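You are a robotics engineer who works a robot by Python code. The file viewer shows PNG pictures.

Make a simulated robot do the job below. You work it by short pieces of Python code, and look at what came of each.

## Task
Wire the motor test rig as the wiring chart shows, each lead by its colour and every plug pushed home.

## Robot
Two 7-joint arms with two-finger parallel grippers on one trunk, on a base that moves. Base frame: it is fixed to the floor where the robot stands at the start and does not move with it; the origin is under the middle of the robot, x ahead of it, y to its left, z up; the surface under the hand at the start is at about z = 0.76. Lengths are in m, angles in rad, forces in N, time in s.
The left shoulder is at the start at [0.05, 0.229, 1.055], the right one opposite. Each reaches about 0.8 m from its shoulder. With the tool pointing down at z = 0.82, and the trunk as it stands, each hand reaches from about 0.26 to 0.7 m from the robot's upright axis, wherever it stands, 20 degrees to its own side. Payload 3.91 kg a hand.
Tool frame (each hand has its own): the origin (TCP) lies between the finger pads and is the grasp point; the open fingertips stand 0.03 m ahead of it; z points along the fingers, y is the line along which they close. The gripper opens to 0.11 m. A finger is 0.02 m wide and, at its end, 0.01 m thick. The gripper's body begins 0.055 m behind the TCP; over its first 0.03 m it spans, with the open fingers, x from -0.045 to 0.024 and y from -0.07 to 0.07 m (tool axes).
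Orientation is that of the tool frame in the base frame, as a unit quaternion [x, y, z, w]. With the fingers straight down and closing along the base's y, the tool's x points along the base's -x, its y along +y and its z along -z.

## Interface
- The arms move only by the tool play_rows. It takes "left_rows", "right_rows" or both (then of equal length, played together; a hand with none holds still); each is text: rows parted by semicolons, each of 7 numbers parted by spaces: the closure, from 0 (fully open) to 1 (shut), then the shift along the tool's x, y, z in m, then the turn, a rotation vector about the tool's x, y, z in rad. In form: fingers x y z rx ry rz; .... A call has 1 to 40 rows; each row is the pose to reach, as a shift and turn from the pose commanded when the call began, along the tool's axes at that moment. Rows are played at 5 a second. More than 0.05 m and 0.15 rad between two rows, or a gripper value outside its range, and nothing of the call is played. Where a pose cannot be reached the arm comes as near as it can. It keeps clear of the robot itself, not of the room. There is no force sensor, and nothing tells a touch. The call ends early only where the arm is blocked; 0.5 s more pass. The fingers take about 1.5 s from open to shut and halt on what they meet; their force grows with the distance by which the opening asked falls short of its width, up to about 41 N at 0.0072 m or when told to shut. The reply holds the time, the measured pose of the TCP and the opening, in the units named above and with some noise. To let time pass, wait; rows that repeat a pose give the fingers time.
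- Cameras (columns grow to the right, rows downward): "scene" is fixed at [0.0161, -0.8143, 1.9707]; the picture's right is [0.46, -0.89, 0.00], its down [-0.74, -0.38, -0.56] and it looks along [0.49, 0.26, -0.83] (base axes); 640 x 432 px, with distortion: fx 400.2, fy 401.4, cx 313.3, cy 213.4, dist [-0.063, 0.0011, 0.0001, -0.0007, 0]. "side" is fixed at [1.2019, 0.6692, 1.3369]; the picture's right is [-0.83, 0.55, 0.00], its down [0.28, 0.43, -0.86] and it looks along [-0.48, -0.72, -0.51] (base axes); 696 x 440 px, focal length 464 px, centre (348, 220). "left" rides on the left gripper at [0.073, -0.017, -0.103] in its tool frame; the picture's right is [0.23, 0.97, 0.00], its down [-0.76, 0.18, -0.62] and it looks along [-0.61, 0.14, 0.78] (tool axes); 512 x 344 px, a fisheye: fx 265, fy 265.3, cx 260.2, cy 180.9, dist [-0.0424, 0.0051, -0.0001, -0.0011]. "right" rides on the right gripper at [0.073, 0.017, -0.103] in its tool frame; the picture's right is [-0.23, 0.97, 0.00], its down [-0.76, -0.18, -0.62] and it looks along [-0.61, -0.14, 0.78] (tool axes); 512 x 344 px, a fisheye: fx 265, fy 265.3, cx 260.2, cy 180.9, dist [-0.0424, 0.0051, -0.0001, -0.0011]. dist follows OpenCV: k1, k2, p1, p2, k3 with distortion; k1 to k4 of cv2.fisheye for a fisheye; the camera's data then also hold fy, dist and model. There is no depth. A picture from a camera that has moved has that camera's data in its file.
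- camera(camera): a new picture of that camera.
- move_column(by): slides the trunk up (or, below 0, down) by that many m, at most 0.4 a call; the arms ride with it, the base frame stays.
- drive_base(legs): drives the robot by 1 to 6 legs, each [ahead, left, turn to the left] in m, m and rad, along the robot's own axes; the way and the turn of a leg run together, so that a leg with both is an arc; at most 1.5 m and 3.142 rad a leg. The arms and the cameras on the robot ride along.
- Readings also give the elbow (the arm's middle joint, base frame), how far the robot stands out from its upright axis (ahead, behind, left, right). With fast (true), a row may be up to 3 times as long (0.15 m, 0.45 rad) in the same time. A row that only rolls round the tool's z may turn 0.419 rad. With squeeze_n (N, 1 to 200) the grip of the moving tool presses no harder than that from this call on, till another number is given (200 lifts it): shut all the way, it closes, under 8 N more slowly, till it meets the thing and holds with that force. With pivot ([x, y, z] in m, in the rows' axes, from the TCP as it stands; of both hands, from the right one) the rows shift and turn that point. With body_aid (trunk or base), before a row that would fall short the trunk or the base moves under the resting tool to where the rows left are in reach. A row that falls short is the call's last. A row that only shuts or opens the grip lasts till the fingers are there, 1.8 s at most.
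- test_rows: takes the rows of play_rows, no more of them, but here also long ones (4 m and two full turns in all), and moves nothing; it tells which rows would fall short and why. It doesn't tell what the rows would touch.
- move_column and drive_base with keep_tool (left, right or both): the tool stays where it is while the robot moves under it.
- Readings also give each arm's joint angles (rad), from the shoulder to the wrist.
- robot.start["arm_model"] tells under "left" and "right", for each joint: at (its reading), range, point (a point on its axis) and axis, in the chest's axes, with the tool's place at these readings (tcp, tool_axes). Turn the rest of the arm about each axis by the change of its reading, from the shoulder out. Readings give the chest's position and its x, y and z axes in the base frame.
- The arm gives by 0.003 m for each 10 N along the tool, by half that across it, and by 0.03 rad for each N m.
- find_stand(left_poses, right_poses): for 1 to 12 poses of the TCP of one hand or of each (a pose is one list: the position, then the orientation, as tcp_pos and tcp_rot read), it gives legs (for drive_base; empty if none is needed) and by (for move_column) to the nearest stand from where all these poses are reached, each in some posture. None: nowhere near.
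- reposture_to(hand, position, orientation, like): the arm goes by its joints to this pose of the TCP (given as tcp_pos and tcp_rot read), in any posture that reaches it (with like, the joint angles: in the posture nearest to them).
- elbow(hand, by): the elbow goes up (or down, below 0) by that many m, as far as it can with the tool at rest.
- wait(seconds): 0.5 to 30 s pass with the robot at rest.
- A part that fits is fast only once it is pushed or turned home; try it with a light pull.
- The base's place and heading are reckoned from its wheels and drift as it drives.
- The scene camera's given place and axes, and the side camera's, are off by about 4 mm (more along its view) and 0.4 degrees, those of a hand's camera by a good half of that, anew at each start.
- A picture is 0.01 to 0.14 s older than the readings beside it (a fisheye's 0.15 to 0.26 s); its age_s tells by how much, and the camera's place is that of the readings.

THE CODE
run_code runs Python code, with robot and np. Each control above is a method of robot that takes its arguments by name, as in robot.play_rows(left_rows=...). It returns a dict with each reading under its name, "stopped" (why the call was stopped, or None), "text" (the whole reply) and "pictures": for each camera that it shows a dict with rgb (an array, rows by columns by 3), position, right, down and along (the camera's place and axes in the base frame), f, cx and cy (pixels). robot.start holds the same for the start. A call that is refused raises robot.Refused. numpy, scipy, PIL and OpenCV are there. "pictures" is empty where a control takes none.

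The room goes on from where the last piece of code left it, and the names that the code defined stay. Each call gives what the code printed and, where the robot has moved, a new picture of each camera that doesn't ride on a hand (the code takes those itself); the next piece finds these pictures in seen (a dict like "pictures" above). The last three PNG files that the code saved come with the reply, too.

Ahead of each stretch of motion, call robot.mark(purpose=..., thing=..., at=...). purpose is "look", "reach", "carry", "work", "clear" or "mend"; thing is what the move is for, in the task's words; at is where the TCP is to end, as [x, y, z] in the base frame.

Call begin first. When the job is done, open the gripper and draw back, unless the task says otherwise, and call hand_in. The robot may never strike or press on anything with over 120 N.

Request:
begin()

```text
The code runs in /workdir/runs/start0.
clock: 0.0
left_tcp_pos: [0.3783, 0.1751, 1.1082]
left_tcp_rot: [-0.001, 1.0, 0.0, 0.0]
left_opening: 0.1099
left_joint angles: [2.004, 0.726, -1.306, 1.794, -1.091, 2.011, -1.92]
left_elbow: [0.2722, 0.4196, 1.1619]
right_tcp_pos: [0.3964, -0.539, 0.9971]
right_tcp_rot: [0.0, 1.0, 0.0, 0.0]
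right_opening: 0.1099
right_joint angles: [-0.236, 1.955, 0.251, 1.45, 1.943, -1.611, -0.019]
right_elbow: [0.0956, -0.5119, 1.1679]
trunk travel left (down, up): [-0.275, 0.228]
robot x, y, heading: [-0.0032, -0.0012, -0.002]
stands out: [0.441, 0.295, 0.488, 0.609]
chest position: [-0.0006, -0.0007, 1.0539]
chest axes: [[1.0, 0.0, 0.0], [0.0, 1.0, 0.0], [0.0, 0.0, 1.0]]
at 0 s; pictures: scene, side
```

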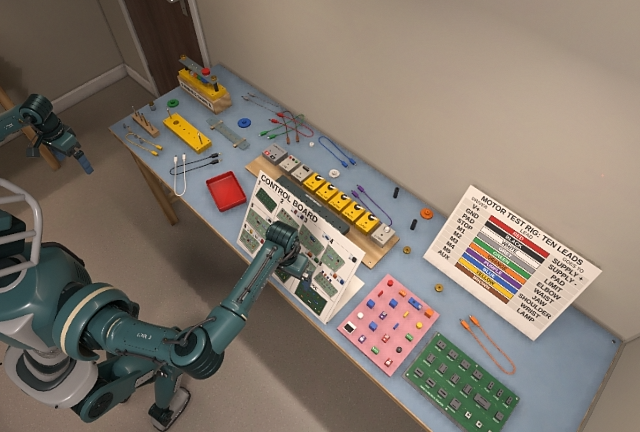

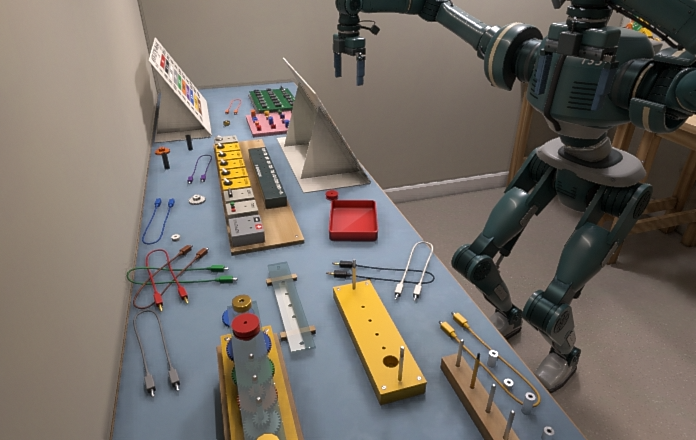

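```python
from PIL import Image
import cv2, json
print(robot.start.keys())
for k,v in robot.start.items():
    if k not in('pictures','text'): print(k, v)
for k,p in robot.start['pictures'].items():
    print(k,{a:b for a,b in p.items() if a!='rgb'})
def save(a,name,scale=1,box=None):
    if box is not None:
        a=a[box[1]:box[3],box[0]:box[2]]
    if scale!=1: a=cv2.resize(a,None,fx=scale,fy=scale,interpolation=cv2.INTER_CUBIC)
    Image.fromarray(a).save(name)
sc=robot.start['pictures']['scene']['rgb']
save(sc,'a.png',5,(410,170,620,350))
save(sc,'b.png',4,(110,50,420,300))
r=robot.camera(camera='right')
print(r.keys())
p=r['pictures']['right'];print({a:b for a,b in p.items() if a!='rgb'})
save(p['rgb'],'c.png',2)
```

```text
dict_keys(['stopped', 'text', 'clock', 'left_tcp_pos', 'left_tcp_rot', 'left_opening', 'left_joint angles', 'left_elbow', 'right_tcp_pos', 'right_tcp_rot', 'right_opening', 'right_joint angles', 'right_elbow', 'trunk travel left (down, up)', 'robot x, y, heading', 'stands out', 'chest position', 'chest axes', 'pictures', 'arm_model'])
stopped None
clock 0.0
left_tcp_pos [0.3783, 0.1751, 1.1082]
left_tcp_rot [-0.001, 1.0, 0.0, 0.0]
left_opening 0.1099
left_joint angles [2.004, 0.726, -1.306, 1.794, -1.091, 2.011, -1.92]
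left_elbow [0.2722, 0.4196, 1.1619]
right_tcp_pos [0.3964, -0.539, 0.9971]
right_tcp_rot [0.0, 1.0, 0.0, 0.0]
right_opening 0.1099
right_joint angles [-0.236, 1.955, 0.251, 1.45, 1.943, -1.611, -0.019]
right_elbow [0.0956, -0.5119, 1.1679]
trunk travel left (down, up) [-0.275, 0.228]
robot x, y, heading [-0.0032, -0.0012, -0.002]
stands out [0.441, 0.295, 0.488, 0.609]
chest position [-0.0006, -0.0007, 1.0539]
chest axes [[1.0, 0.0, 0.0], [0.0, 1.0, 0.0], [0.0, 0.0, 1.0]]
arm_model {'left': {'at': [2.00346, 0.72693, -1.30498, 1.79402, -1.09118, 2.00992, -1.91899], 'range': [[-1.15192, 2.96706], [-0.40143, 2.56563], [-2.56563, 2.56563], [0.03491, 2.51327], [-2.86234, 2.86234], [-2.00713, 2.00713], [-3.00197, 3.00197]], 'point': [[0.05, 0.1646, 0.0], [0.05, 0.229, 0.0], [0.1131, 0.2908, 0.0291], [0.2697, 0.4206, 0.1073], [0.3148, 0.3487, 0.1565], [0.3781, 0.1753, 0.2432], [0.3781, 0.1753, 0.1882]], 'axis': [[0.0, -1.0, 0.0], [-0.4193, 0.0, 0.9079], [-0.6784, -0.6646, -0.3133], [0.563, -0.1962, -0.8028], [-0.3102, 0.8502, -0.4253], [0.9394, 0.3428, 0.0002], [-0.0003, 0.0001, 1.0]], 'slides': [False, False, False, False, False, False, False], 'tcp': [0.3782, 0.1753, 0.0532], 'tool_axes': [[-1.0, -0.0017, -0.0003], [-0.0017, 1.0, -0.0001], [0.0003, -0.0001, -1.0]]}, 'right': {'at': [-0.23632, 1.95547, 0.25098, 1.45037, 1.94203, -1.61164, -0.01885], 'range': [[-1.15192, 2.96706], [-0.40143, 2.56563], [-2.56563, 2.56563], [0.03491, 2.51327], [-2.86234, 2.86234], [-2.00713, 2.00713], [-3.00197, 3.00197]], 'point': [[0.05, -0.1646, 0.0], [0.05, -0.229, 0.0], [0.0582, -0.3152, 0.0339], [0.0971, -0.5145, 0.113], [0.1924, -0.5349, 0.1242], [0.3962, -0.5388, 0.1325], [0.3962, -0.5388, 0.0775]], 'axis': [[0.0, -1.0, 0.0], [-0.9722, 0.0, 0.2341], [0.0878, -0.927, 0.3648], [-0.0312, 0.3634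, 0.9311], [0.999, -0.0188, 0.0409], [-0.0189, -0.9998, 0.0001], [0.0, -0.0001, -1.0]], 'slides': [False, False, False, False, False, False, False], 'tcp': [0.3962, -0.5388, -0.0575], 'tool_axes': [[-1.0, 0.0, 0.0], [0.0, 1.0, -0.0001], [0.0, -0.0001, -1.0]]}}
scene {'position': array([ 0.0161, -0.8143,  1.9707]), 'right': array([ 0.4586, -0.8886,  0.    ]), 'down': array([-0.7384, -0.3811, -0.5563]), 'along': array([ 0.4944,  0.2551, -0.831 ]), 'f': 400.2, 'cx': 313.3, 'cy': 213.4, 'fy': 401.4, 'dist': array([-0.063 ,  0.0011,  0.0001, -0.0007,  0.    ]), 'model': 'radial', 'age_s': 0.079}
right {'position': array([ 0.3233, -0.5211,  1.1008]), 'right': array([ 2.278e-01,  9.737e-01, -6.000e-04]), 'down': array([ 0.7615, -0.1778,  0.6233]), 'along': array([ 0.6068, -0.1424, -0.7819]), 'f': 265.0, 'cx': 260.2, 'cy': 180.9, 'fy': 265.3, 'dist': array([-0.0424,  0.0051, -0.0001, -0.0011]), 'model': 'fisheye', 'age_s': 0.174}
left {'position': array([0.3058, 0.1592, 1.2105]), 'right': array([-0.2296,  0.9733,  0.    ]), 'down': array([0.761 , 0.1795, 0.6234]), 'along': array([ 0.6067,  0.1432, -0.7819]), 'f': 265.0, 'cx': 260.2, 'cy': 180.9, 'fy': 265.3, 'dist': array([-0.0424,  0.0051, -0.0001, -0.0011]), 'model': 'fisheye', 'age_s': 0.174}
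side {'position': array([1.2019, 0.6692, 1.3369]), 'right': array([-0.8326,  0.5538,  0.    ]), 'down': array([ 0.2828,  0.4252, -0.8598]), 'along': array([-0.4762, -0.7159, -0.5107]), 'f': 463.7, 'cx': 348.0, 'cy': 220.0, 'age_s': 0.09}
dict_keys(['stopped', 'text', 'taken', 'pictures'])
{'position': array([ 0.3233, -0.5211,  1.1008]), 'right': array([ 2.278e-01,  9.737e-01, -6.000e-04]), 'down': array([ 0.7615, -0.1778,  0.6233]), 'along': array([ 0.6068, -0.1424, -0.7819]), 'f': 265.0, 'cx': 260.2, 'cy': 180.9, 'fy': 265.3, 'dist': array([-0.0424,  0.0051, -0.0001, -0.0011]), 'model': 'fisheye', 'age_s': 0.174}
at 0 s; pictures: a.png, b.png, c.png
```

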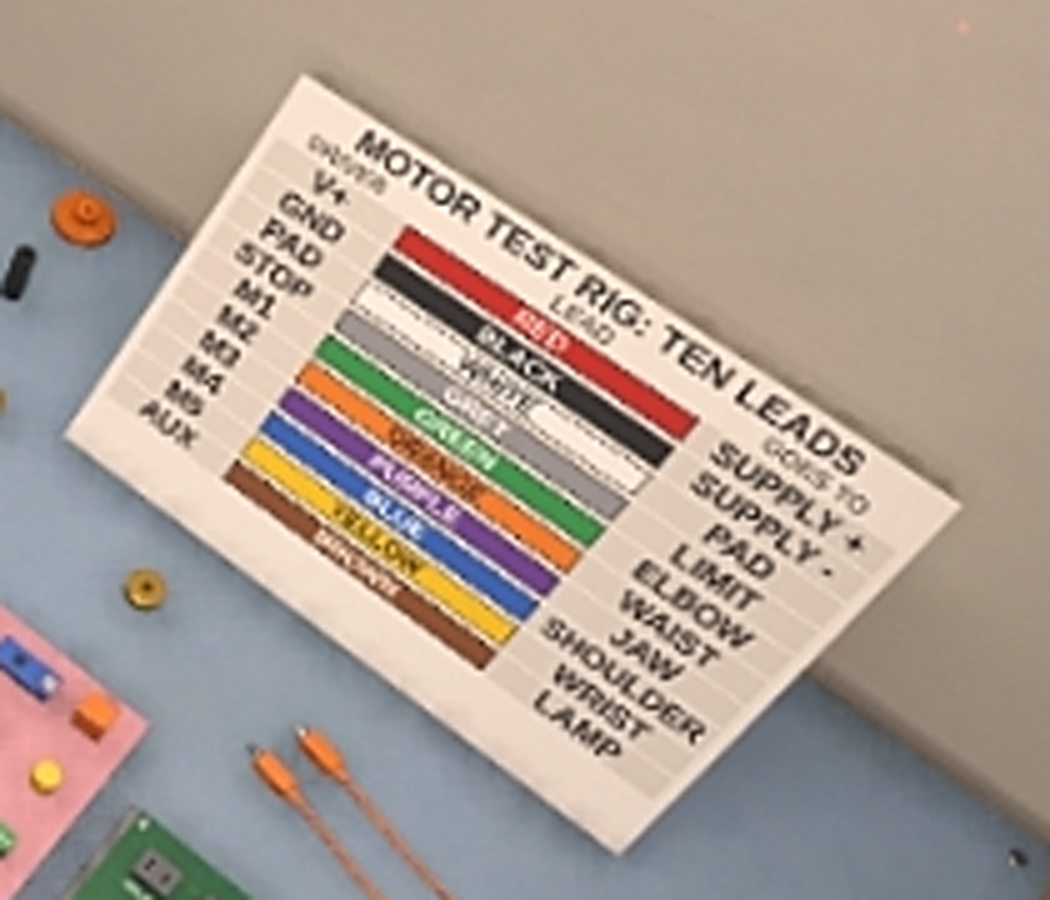

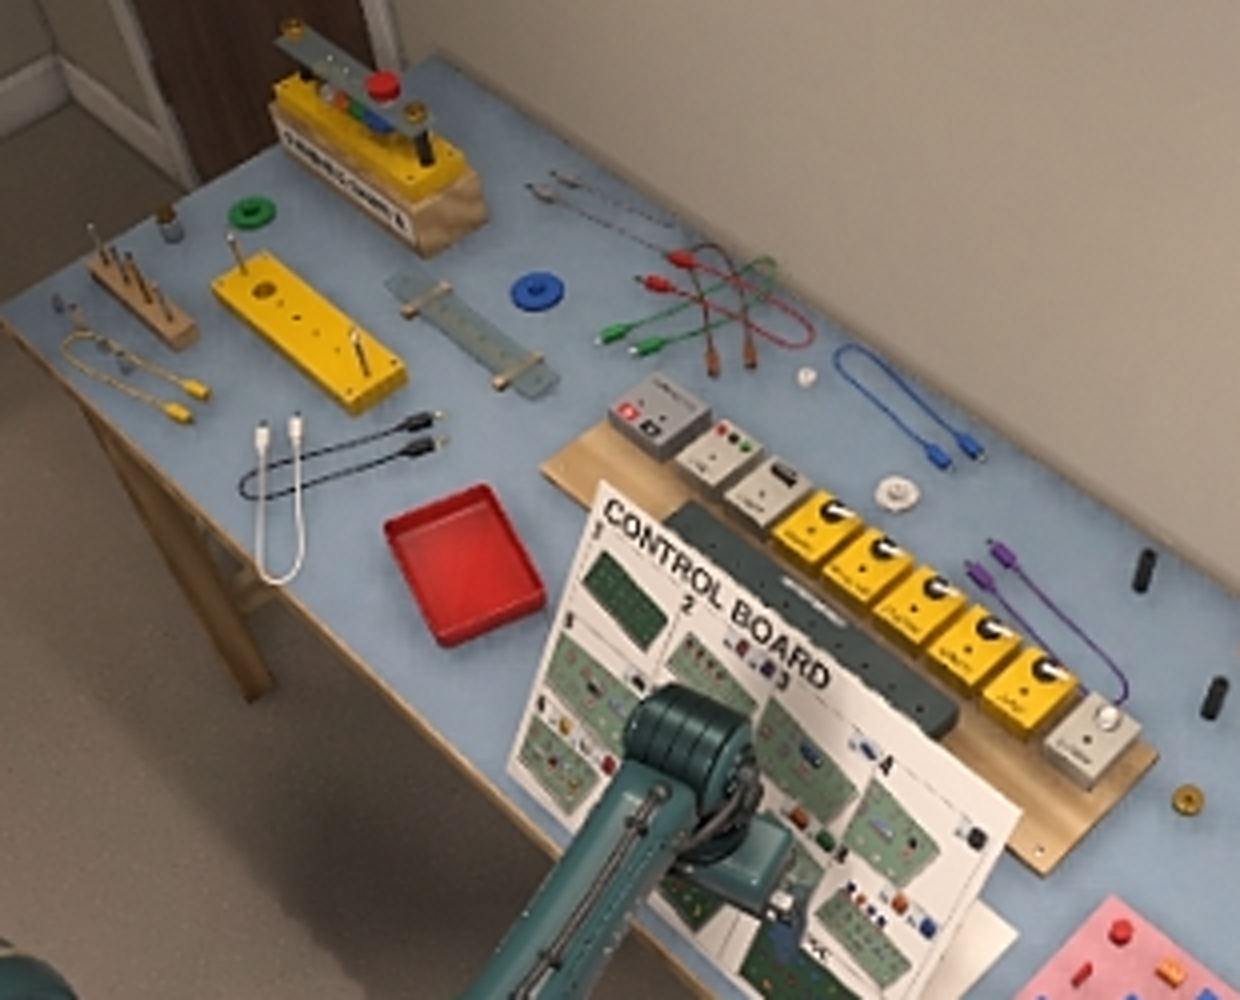

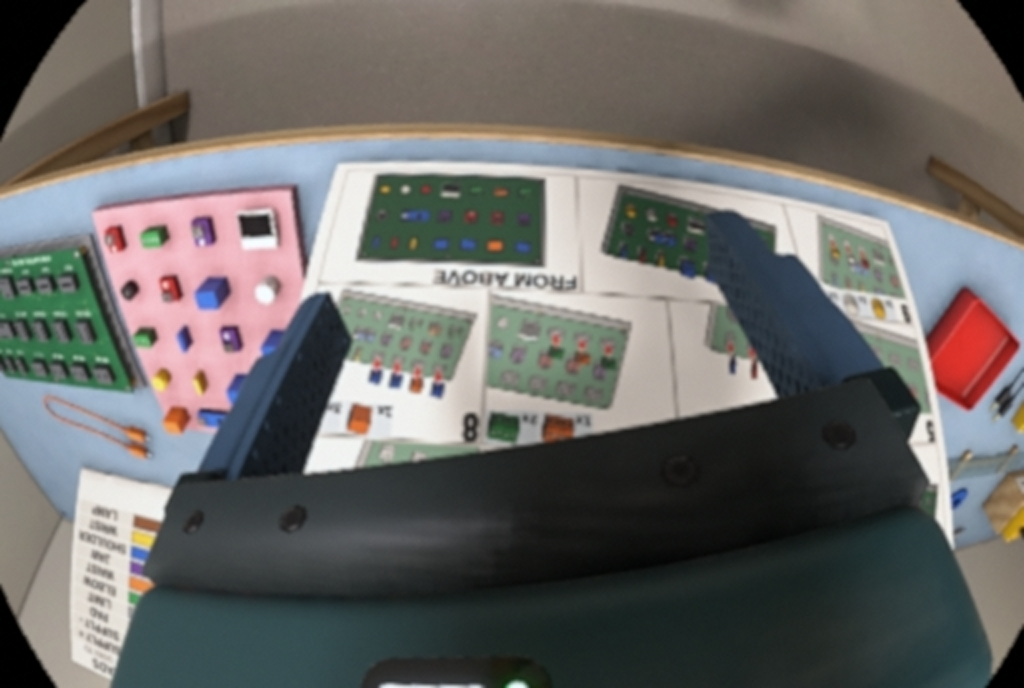

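```python
sd=robot.start['pictures']['side']['rgb']
save(sd,'a.png',4,(120,110,400,330))
save(sd,'b.png',3,(100,200,600,440))
r=robot.camera(camera='left')
p=r['pictures']['left']
save(p['rgb'],'c.png',2.5)
```

```text
at 0 s; pictures: a.png, b.png, c.png
```

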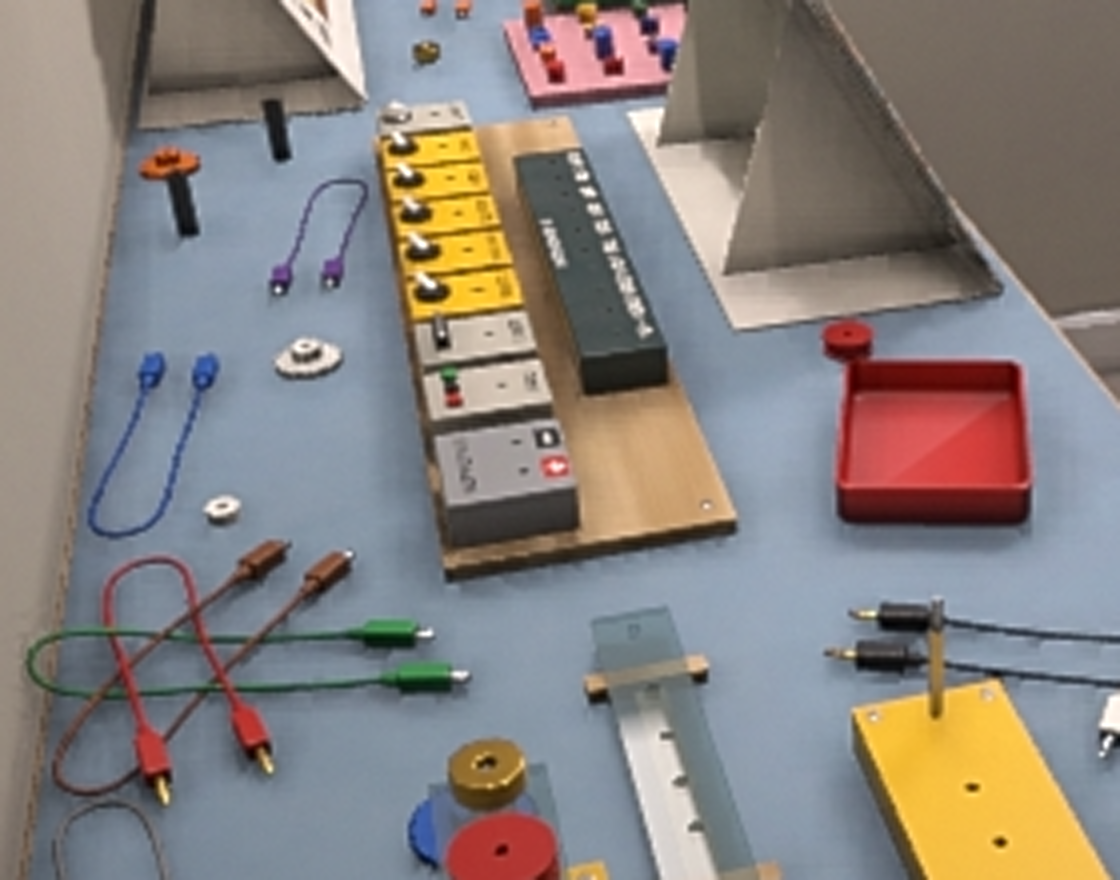

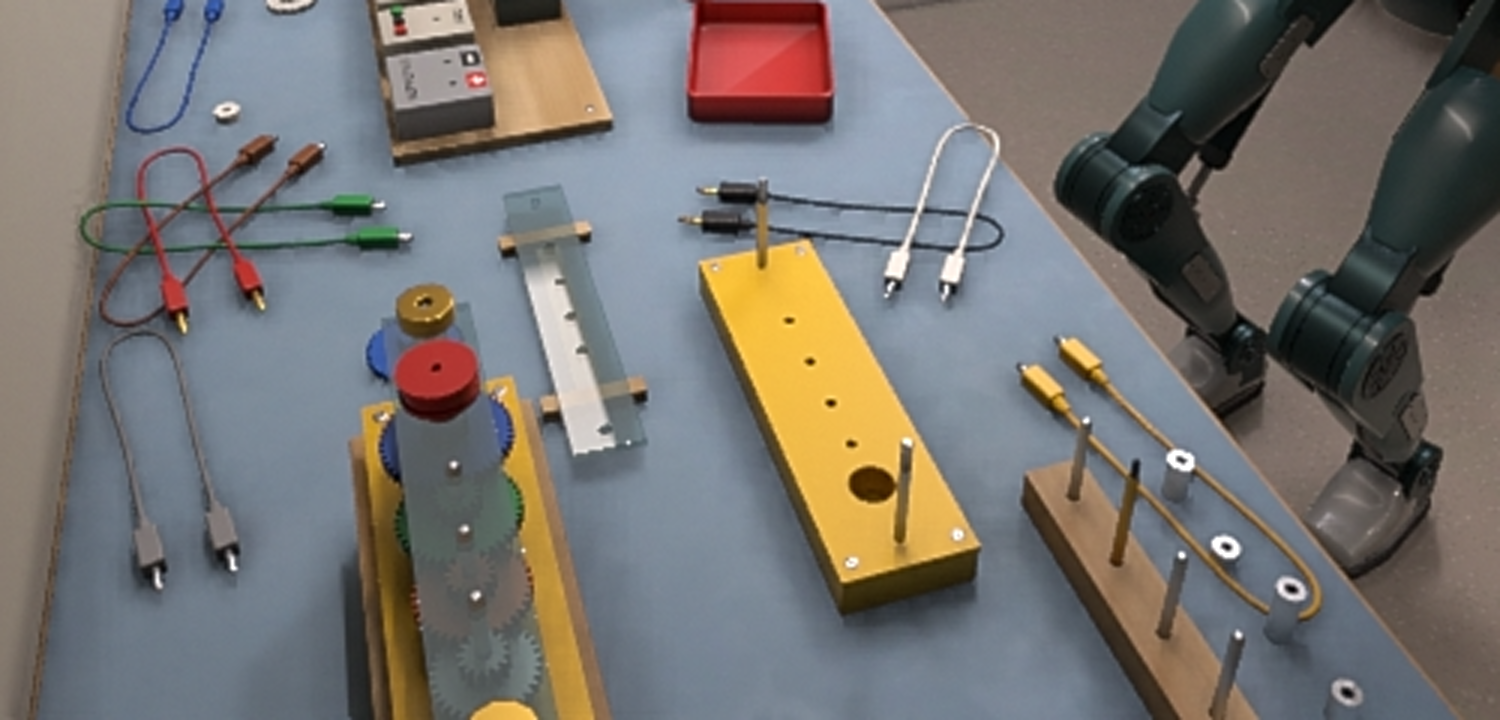

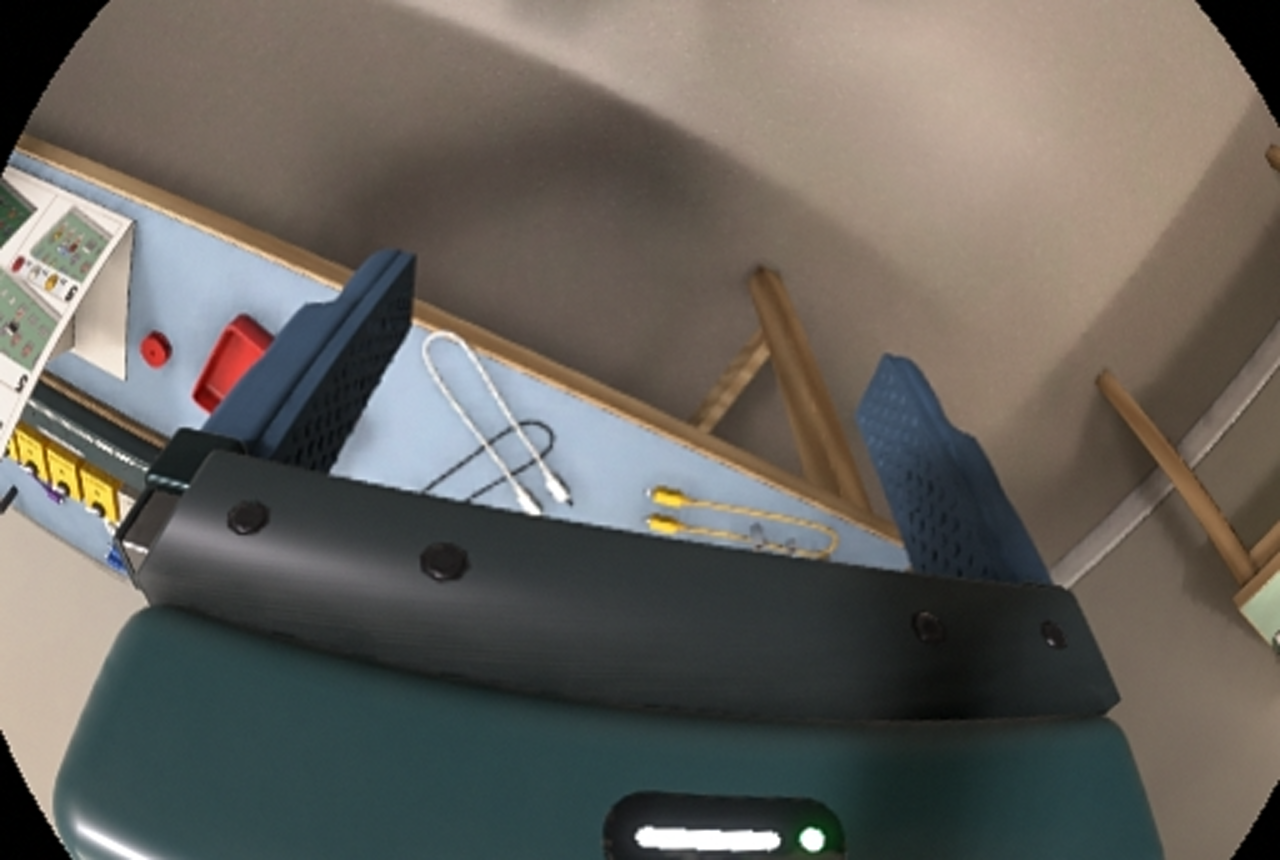

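```python
from scipy.spatial.transform import Rotation as Rot
from scipy.optimize import least_squares
def camR(p): return np.stack([p['right'],p['down'],p['along']])  # rows
def proj(p,X):
    X=np.asarray(X,float); sh=X.shape[:-1]
    Y=(X.reshape(-1,3)-p['position'])@camR(p).T
    fx=p['f'];fy=p.get('fy',fx);m=p.get('model',None)
    if m=='fisheye':
        r=np.hypot(Y[:,0],Y[:,1]);th=np.arctan2(r,Y[:,2]);k=p['dist']
        td=th*(1+k[0]*th**2+k[1]*th**4+k[2]*th**6+k[3]*th**8)
        s=td/np.maximum(r,1e-12);x=Y[:,0]*s;y=Y[:,1]*s
    else:
        x=Y[:,0]/Y[:,2];y=Y[:,1]/Y[:,2]
        if m=='radial':
            k1,k2,p1,p2,k3=p['dist'];r2=x*x+y*y;c=1+k1*r2+k2*r2**2+k3*r2**3
            x,y=x*c+2*p1*x*y+p2*(r2+2*x*x),y*c+p1*(r2+2*y*y)+2*p2*x*y
    return np.stack([fx*x+p['cx'],fy*y+p['cy']],-1).reshape(sh+(2,))
def ray(p,uv):
    fx=p['f'];fy=p.get('fy',fx);m=p.get('model',None)
    xd=(uv[0]-p['cx'])/fx;yd=(uv[1]-p['cy'])/fy
    if m=='fisheye':
        td=np.hypot(xd,yd);th=td;k=p['dist']
        for i in range(20): th=td/(1+k[0]*th**2+k[1]*th**4+k[2]*th**6+k[3]*th**8)
        s=np.sin(th)/max(td,1e-12);d=np.array([xd*s,yd*s,np.cos(th)])
    else:
        x,y=xd,yd
        if m=='radial':
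            k1,k2,p1,p2,k3=p['dist']
            for i in range(20):
                r2=x*x+y*y;c=1+k1*r2+k2*r2**2+k3*r2**3
                x,y=(xd-2*p1*x*y-p2*(r2+2*x*x))/c,(yd-p1*(r2+2*y*y)-2*p2*x*y)/c
        d=np.array([x,y,1.])
    d=camR(p).T@d
    return d/np.linalg.norm(d)
def onz(p,uv,z):
    d=ray(p,uv);return p['position']+d*(z-p['position'][2])/d[2]
def tri(obs):
    A=np.zeros((3,3));b=np.zeros(3)
    for p,uv in obs:
        d=ray(p,uv);M=np.eye(3)-np.outer(d,d);A+=M;b+=M@p['position']
    X=np.linalg.solve(A,b)
    return X,[np.round(proj(p,X)-uv,2) for p,uv in obs]
def ortho(p,xr,yr,z,res=0.001,grid=0.05,img=None):
    # picture: up = +x, left = +y
    xs=np.arange(xr[1],xr[0],-res);ys=np.arange(yr[1],yr[0],-res)
    Yg,Xg=np.meshgrid(ys,xs)
    uv=proj(p,np.stack([Xg,Yg,np.full_like(Xg,z)],-1)).astype(np.float32)
    im=cv2.remap(p['rgb'] if img is None else img,uv[...,0],uv[...,1],cv2.INTER_CUBIC)
    im=np.ascontiguousarray(im)
    if grid:
        for x in np.arange(np.ceil(xr[0]/grid)*grid,xr[1],grid):
            r=int(round((xr[1]-x)/res));cv2.putText(im,'%.3g'%round(x,4),(2,r+4),0,0.4,(255,255,0),1)
            for y in np.arange(np.ceil(yr[0]/grid)*grid,yr[1],grid):
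                c=int(round((yr[1]-y)/res));cv2.drawMarker(im,(c,r),(255,255,0),cv2.MARKER_CROSS,5,1)
        for y in np.arange(np.ceil(yr[0]/grid)*grid,yr[1],grid):
            c=int(round((yr[1]-y)/res));cv2.putText(im,'%.3g'%round(y,4),(c-16,12),0,0.4,(255,255,0),1)
    return im
def avgcam(name,n=8):
    ps=[robot.camera(camera=name)['pictures'][name] for i in range(n)]
    p=dict(ps[-1]);p['rgb']=np.clip(np.mean([q['rgb'].astype(float) for q in ps],0)+.5,0,255).astype(np.uint8)
    for k in('position','right','down','along'): p[k]=np.mean([q[k] for q in ps],0)
    return p
S0=avgcam('scene');D0=avgcam('side')
save(ortho(S0,(0.25,1.0),(-0.5,0.6),0.76,0.0008),'a.png')
save(ortho(D0,(0.25,1.0),(-0.5,0.6),0.76,0.0008),'b.png')
save(ortho(S0,(0.25,1.0),(-1.5,-0.3),0.76,0.0008),'c.png')
```

```text
at 0 s; pictures: a.png, b.png, c.png
```

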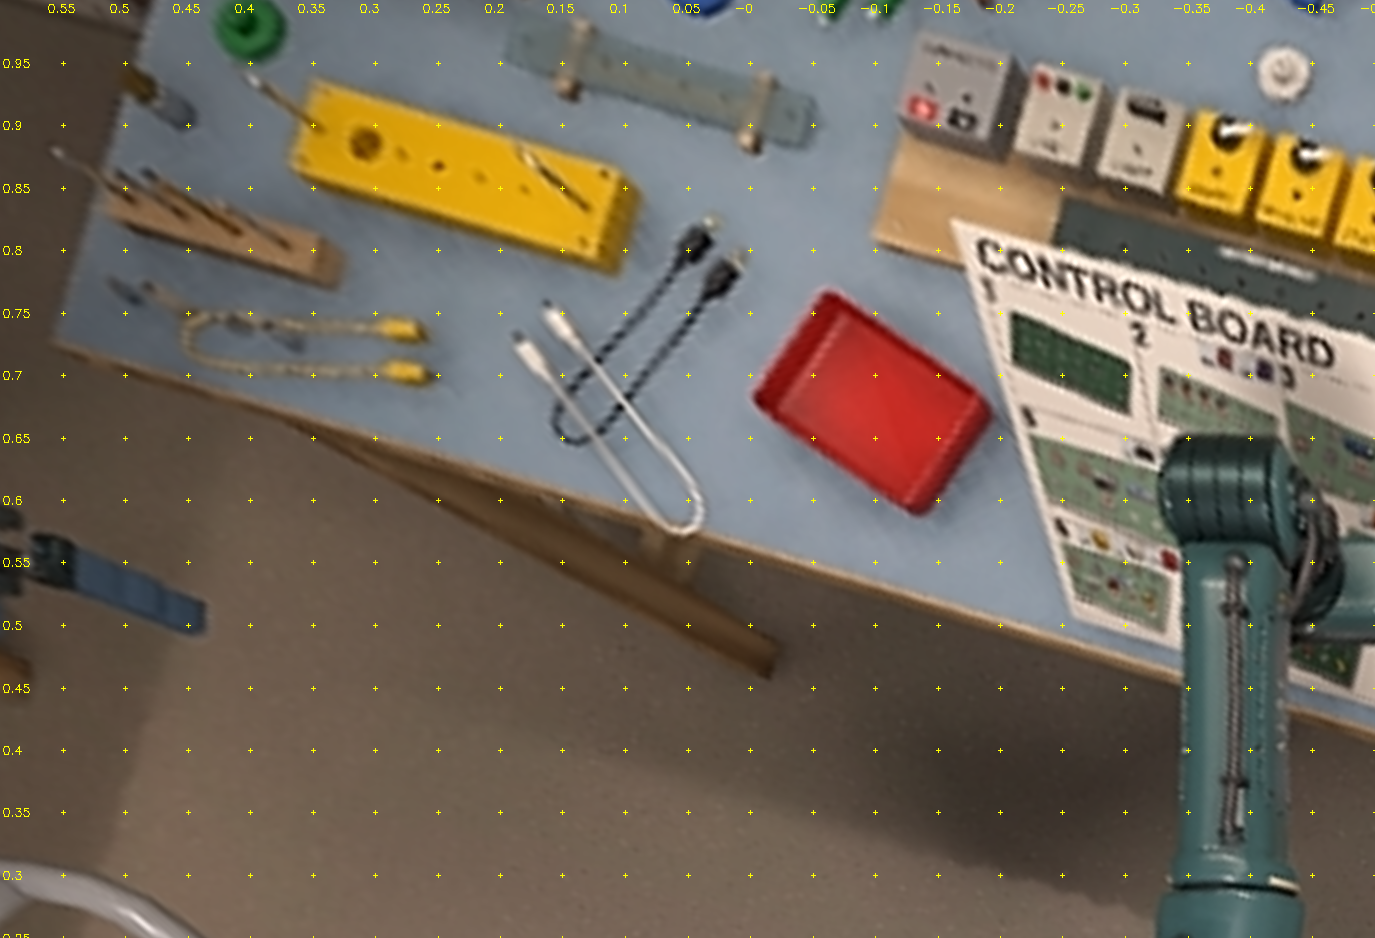

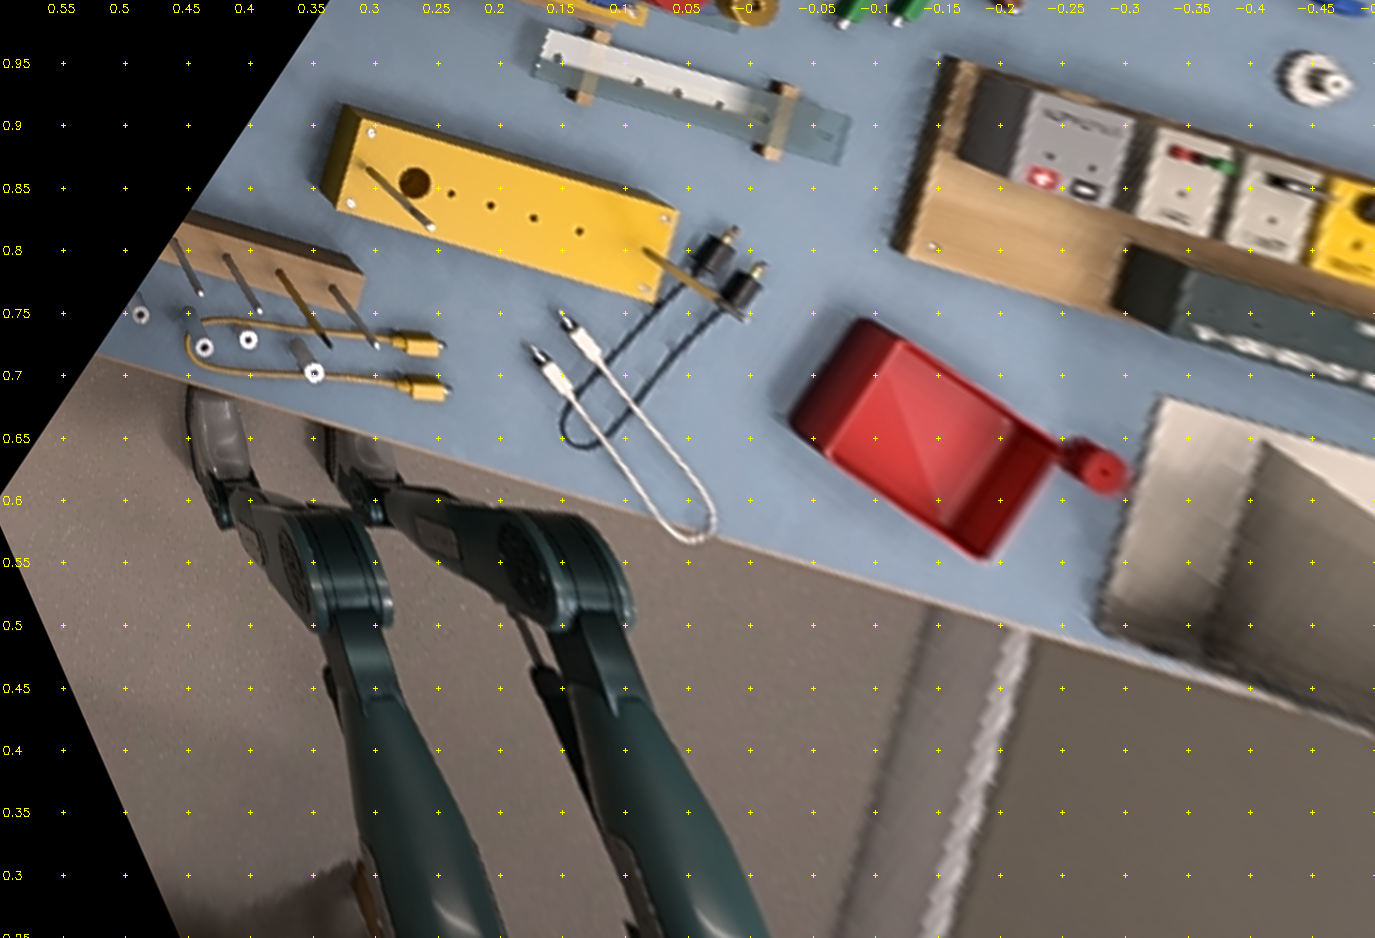

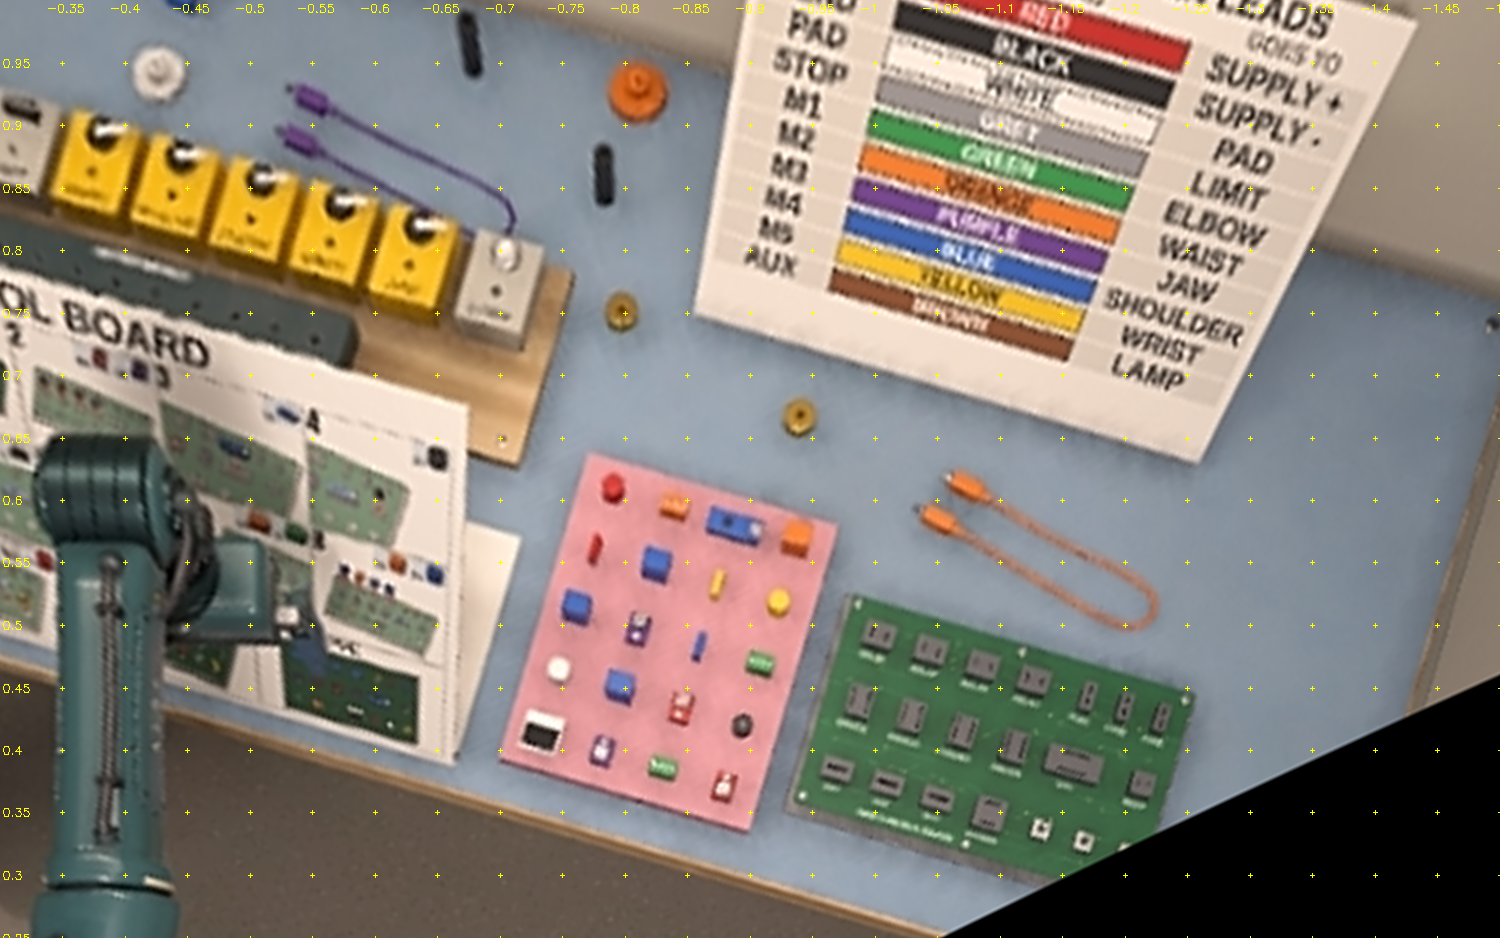

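```python
TA=np.radians(-16.4)
RT=Rot.from_euler('z',TA).as_matrix()  # table->base
def T2B(X): return np.asarray(X,float)@RT.T
def B2T(X): return np.asarray(X,float)@RT
def orthoT(p,ur,vr,z,res=0.001,grid=0.05,img=None):
    q=dict(p)
    for k in('position','right','down','along'): q[k]=B2T(p[k])
    return ortho(q,ur,vr,z,res,grid,img)
def toT(p):
    q=dict(p)
    for k in('position','right','down','along'): q[k]=B2T(p[k])
    return q
S0T=toT(S0);D0T=toT(D0)
save(ortho(S0T,(0.5,1.2),(-0.55,0.75),0.76,0.0008),'a.png')
save(ortho(D0T,(0.5,1.2),(-0.55,0.75),0.76,0.0008),'b.png')
save(S0['rgb'],'c.png',2.5)
```

```text
at 0 s; pictures: a.png, b.png, c.png
```

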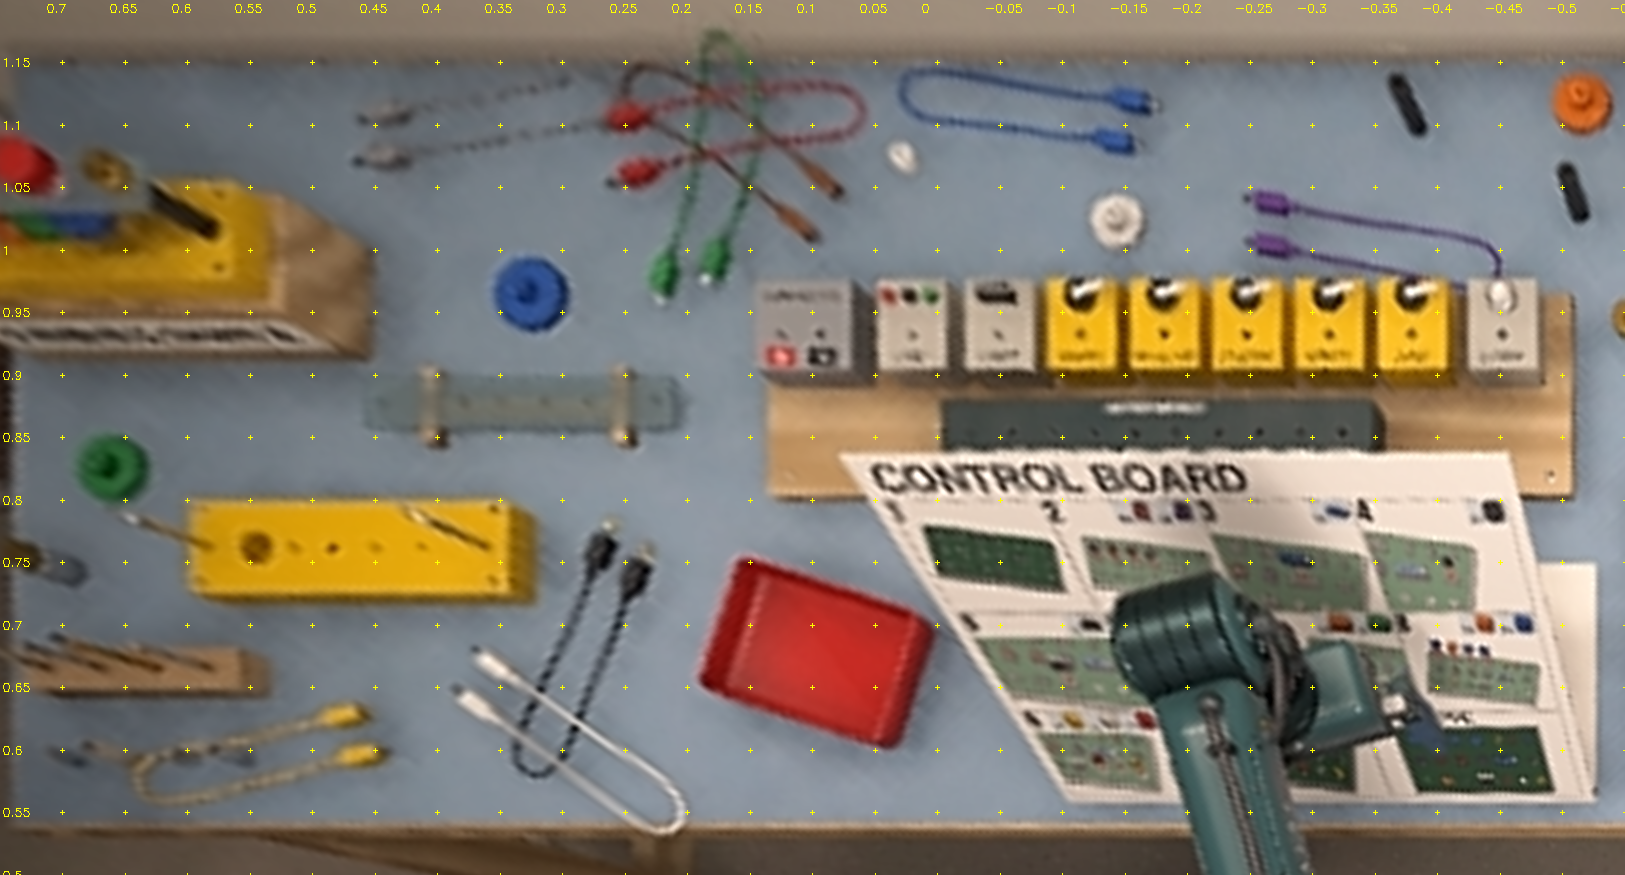

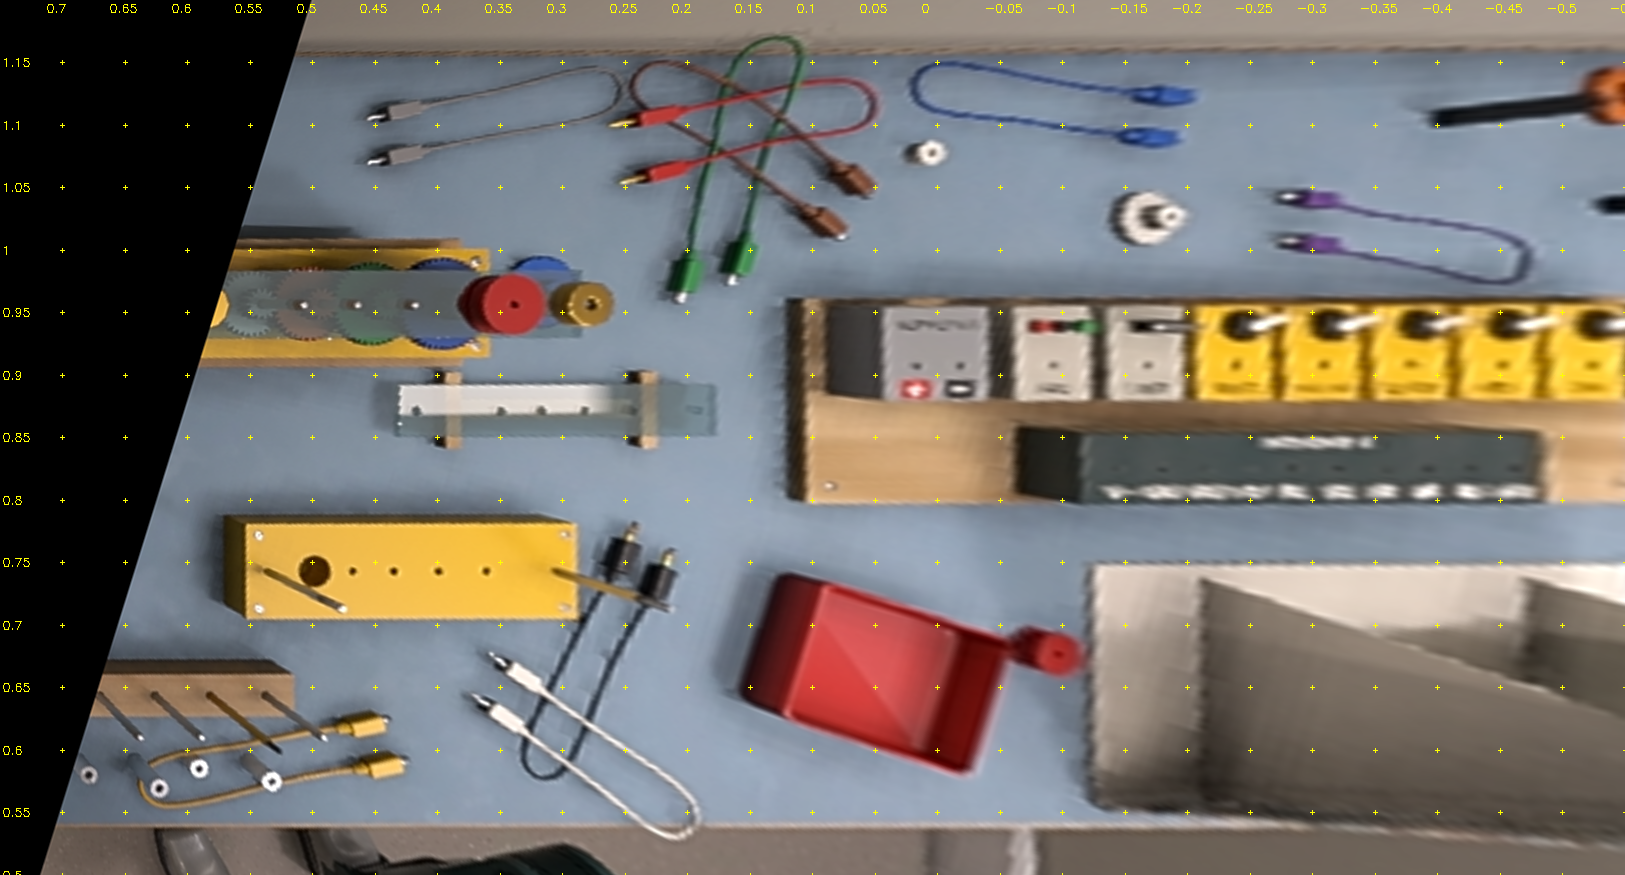

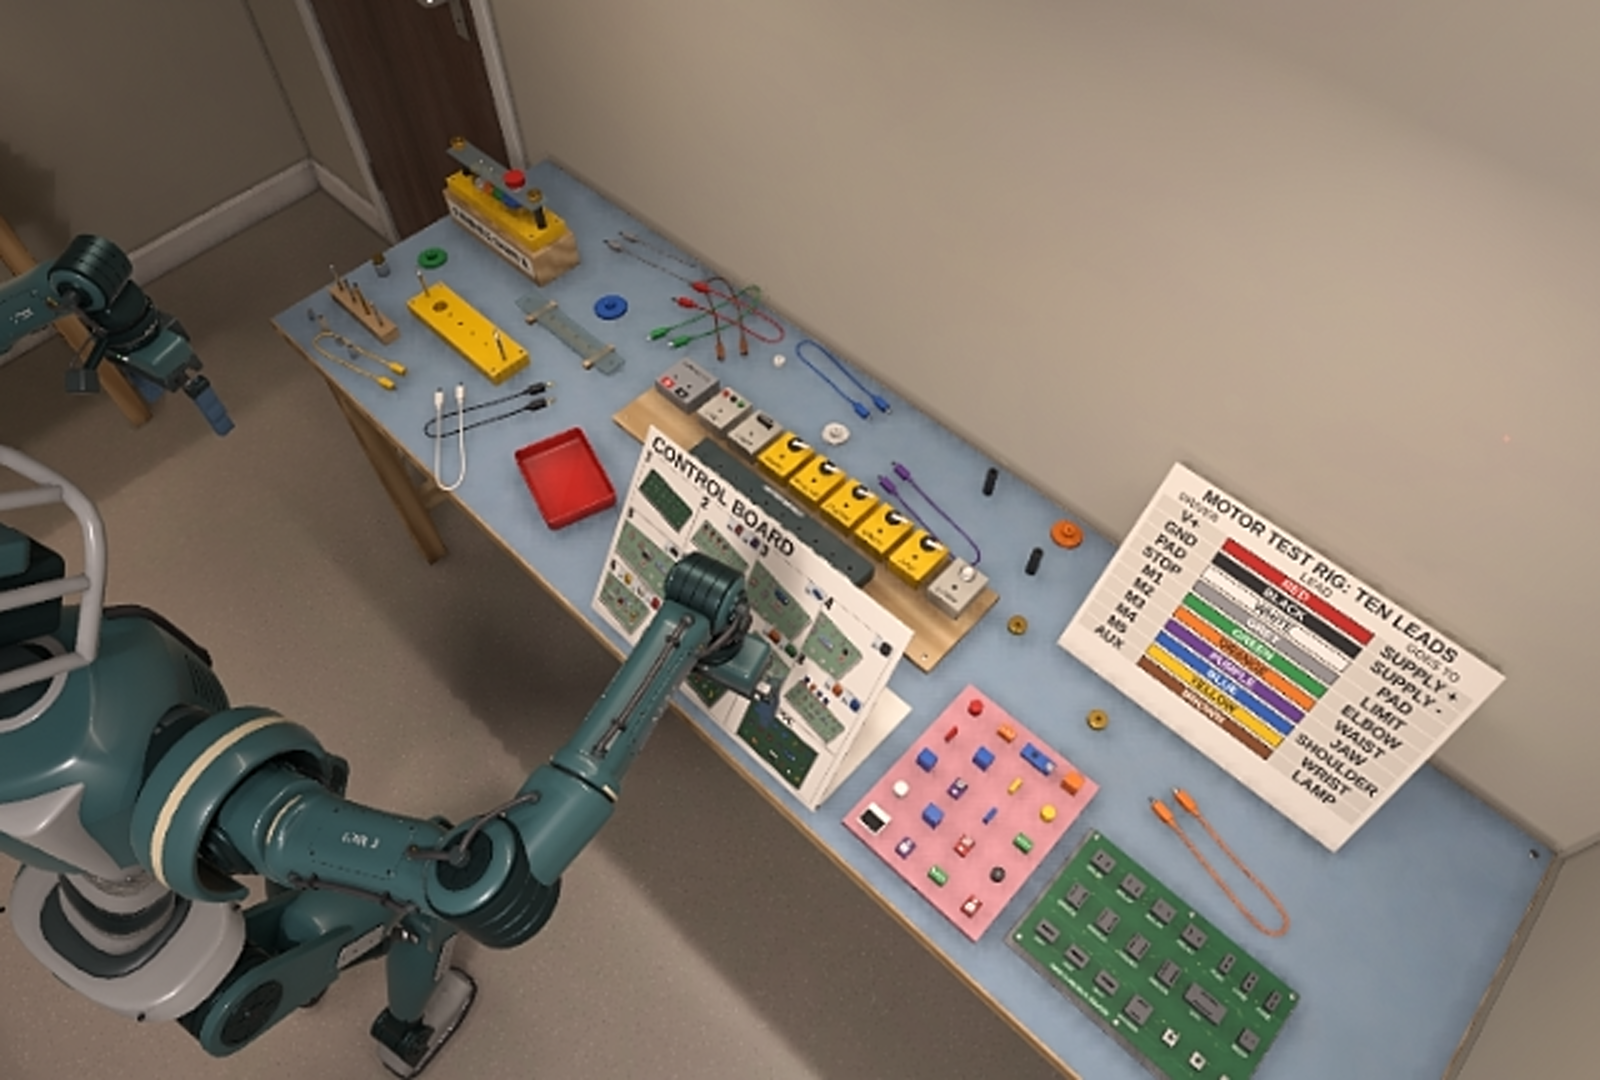

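```python
def zoom(p,box,s,name=None,step=10,pts=None,img=None):
    a=(p['rgb'] if img is None else img)[box[1]:box[3],box[0]:box[2]]
    a=np.ascontiguousarray(cv2.resize(a,None,fx=s,fy=s,interpolation=cv2.INTER_CUBIC))
    if step:
        for x in range(-(-box[0]//step)*step,box[2],step):
            c=int((x-box[0]+.5)*s-.5);cv2.line(a,(c,0),(c,6),(255,255,0),1);cv2.putText(a,str(x),(c-12,18),0,0.38,(255,255,0),1)
        for y in range(-(-box[1]//step)*step,box[3],step):
            c=int((y-box[1]+.5)*s-.5);cv2.line(a,(0,c),(6,c),(255,255,0),1);cv2.putText(a,str(y),(8,c+4),0,0.38,(255,255,0),1)
    if pts is not None:
        for q in np.asarray(pts).reshape(-1,2):
            cv2.drawMarker(a,(int(round((q[0]-box[0]+.5)*s-.5)),int(round((q[1]-box[1]+.5)*s-.5))),(0,255,255),cv2.MARKER_CROSS,9,1)
    if name: Image.fromarray(a).save(name)
    return a
zoom(D0,(200,40,400,260),5,'a.png')
zoom(S0,(235,130,415,280),8,'b.png');
```

```text
at 0 s; pictures: a.png, b.png
```

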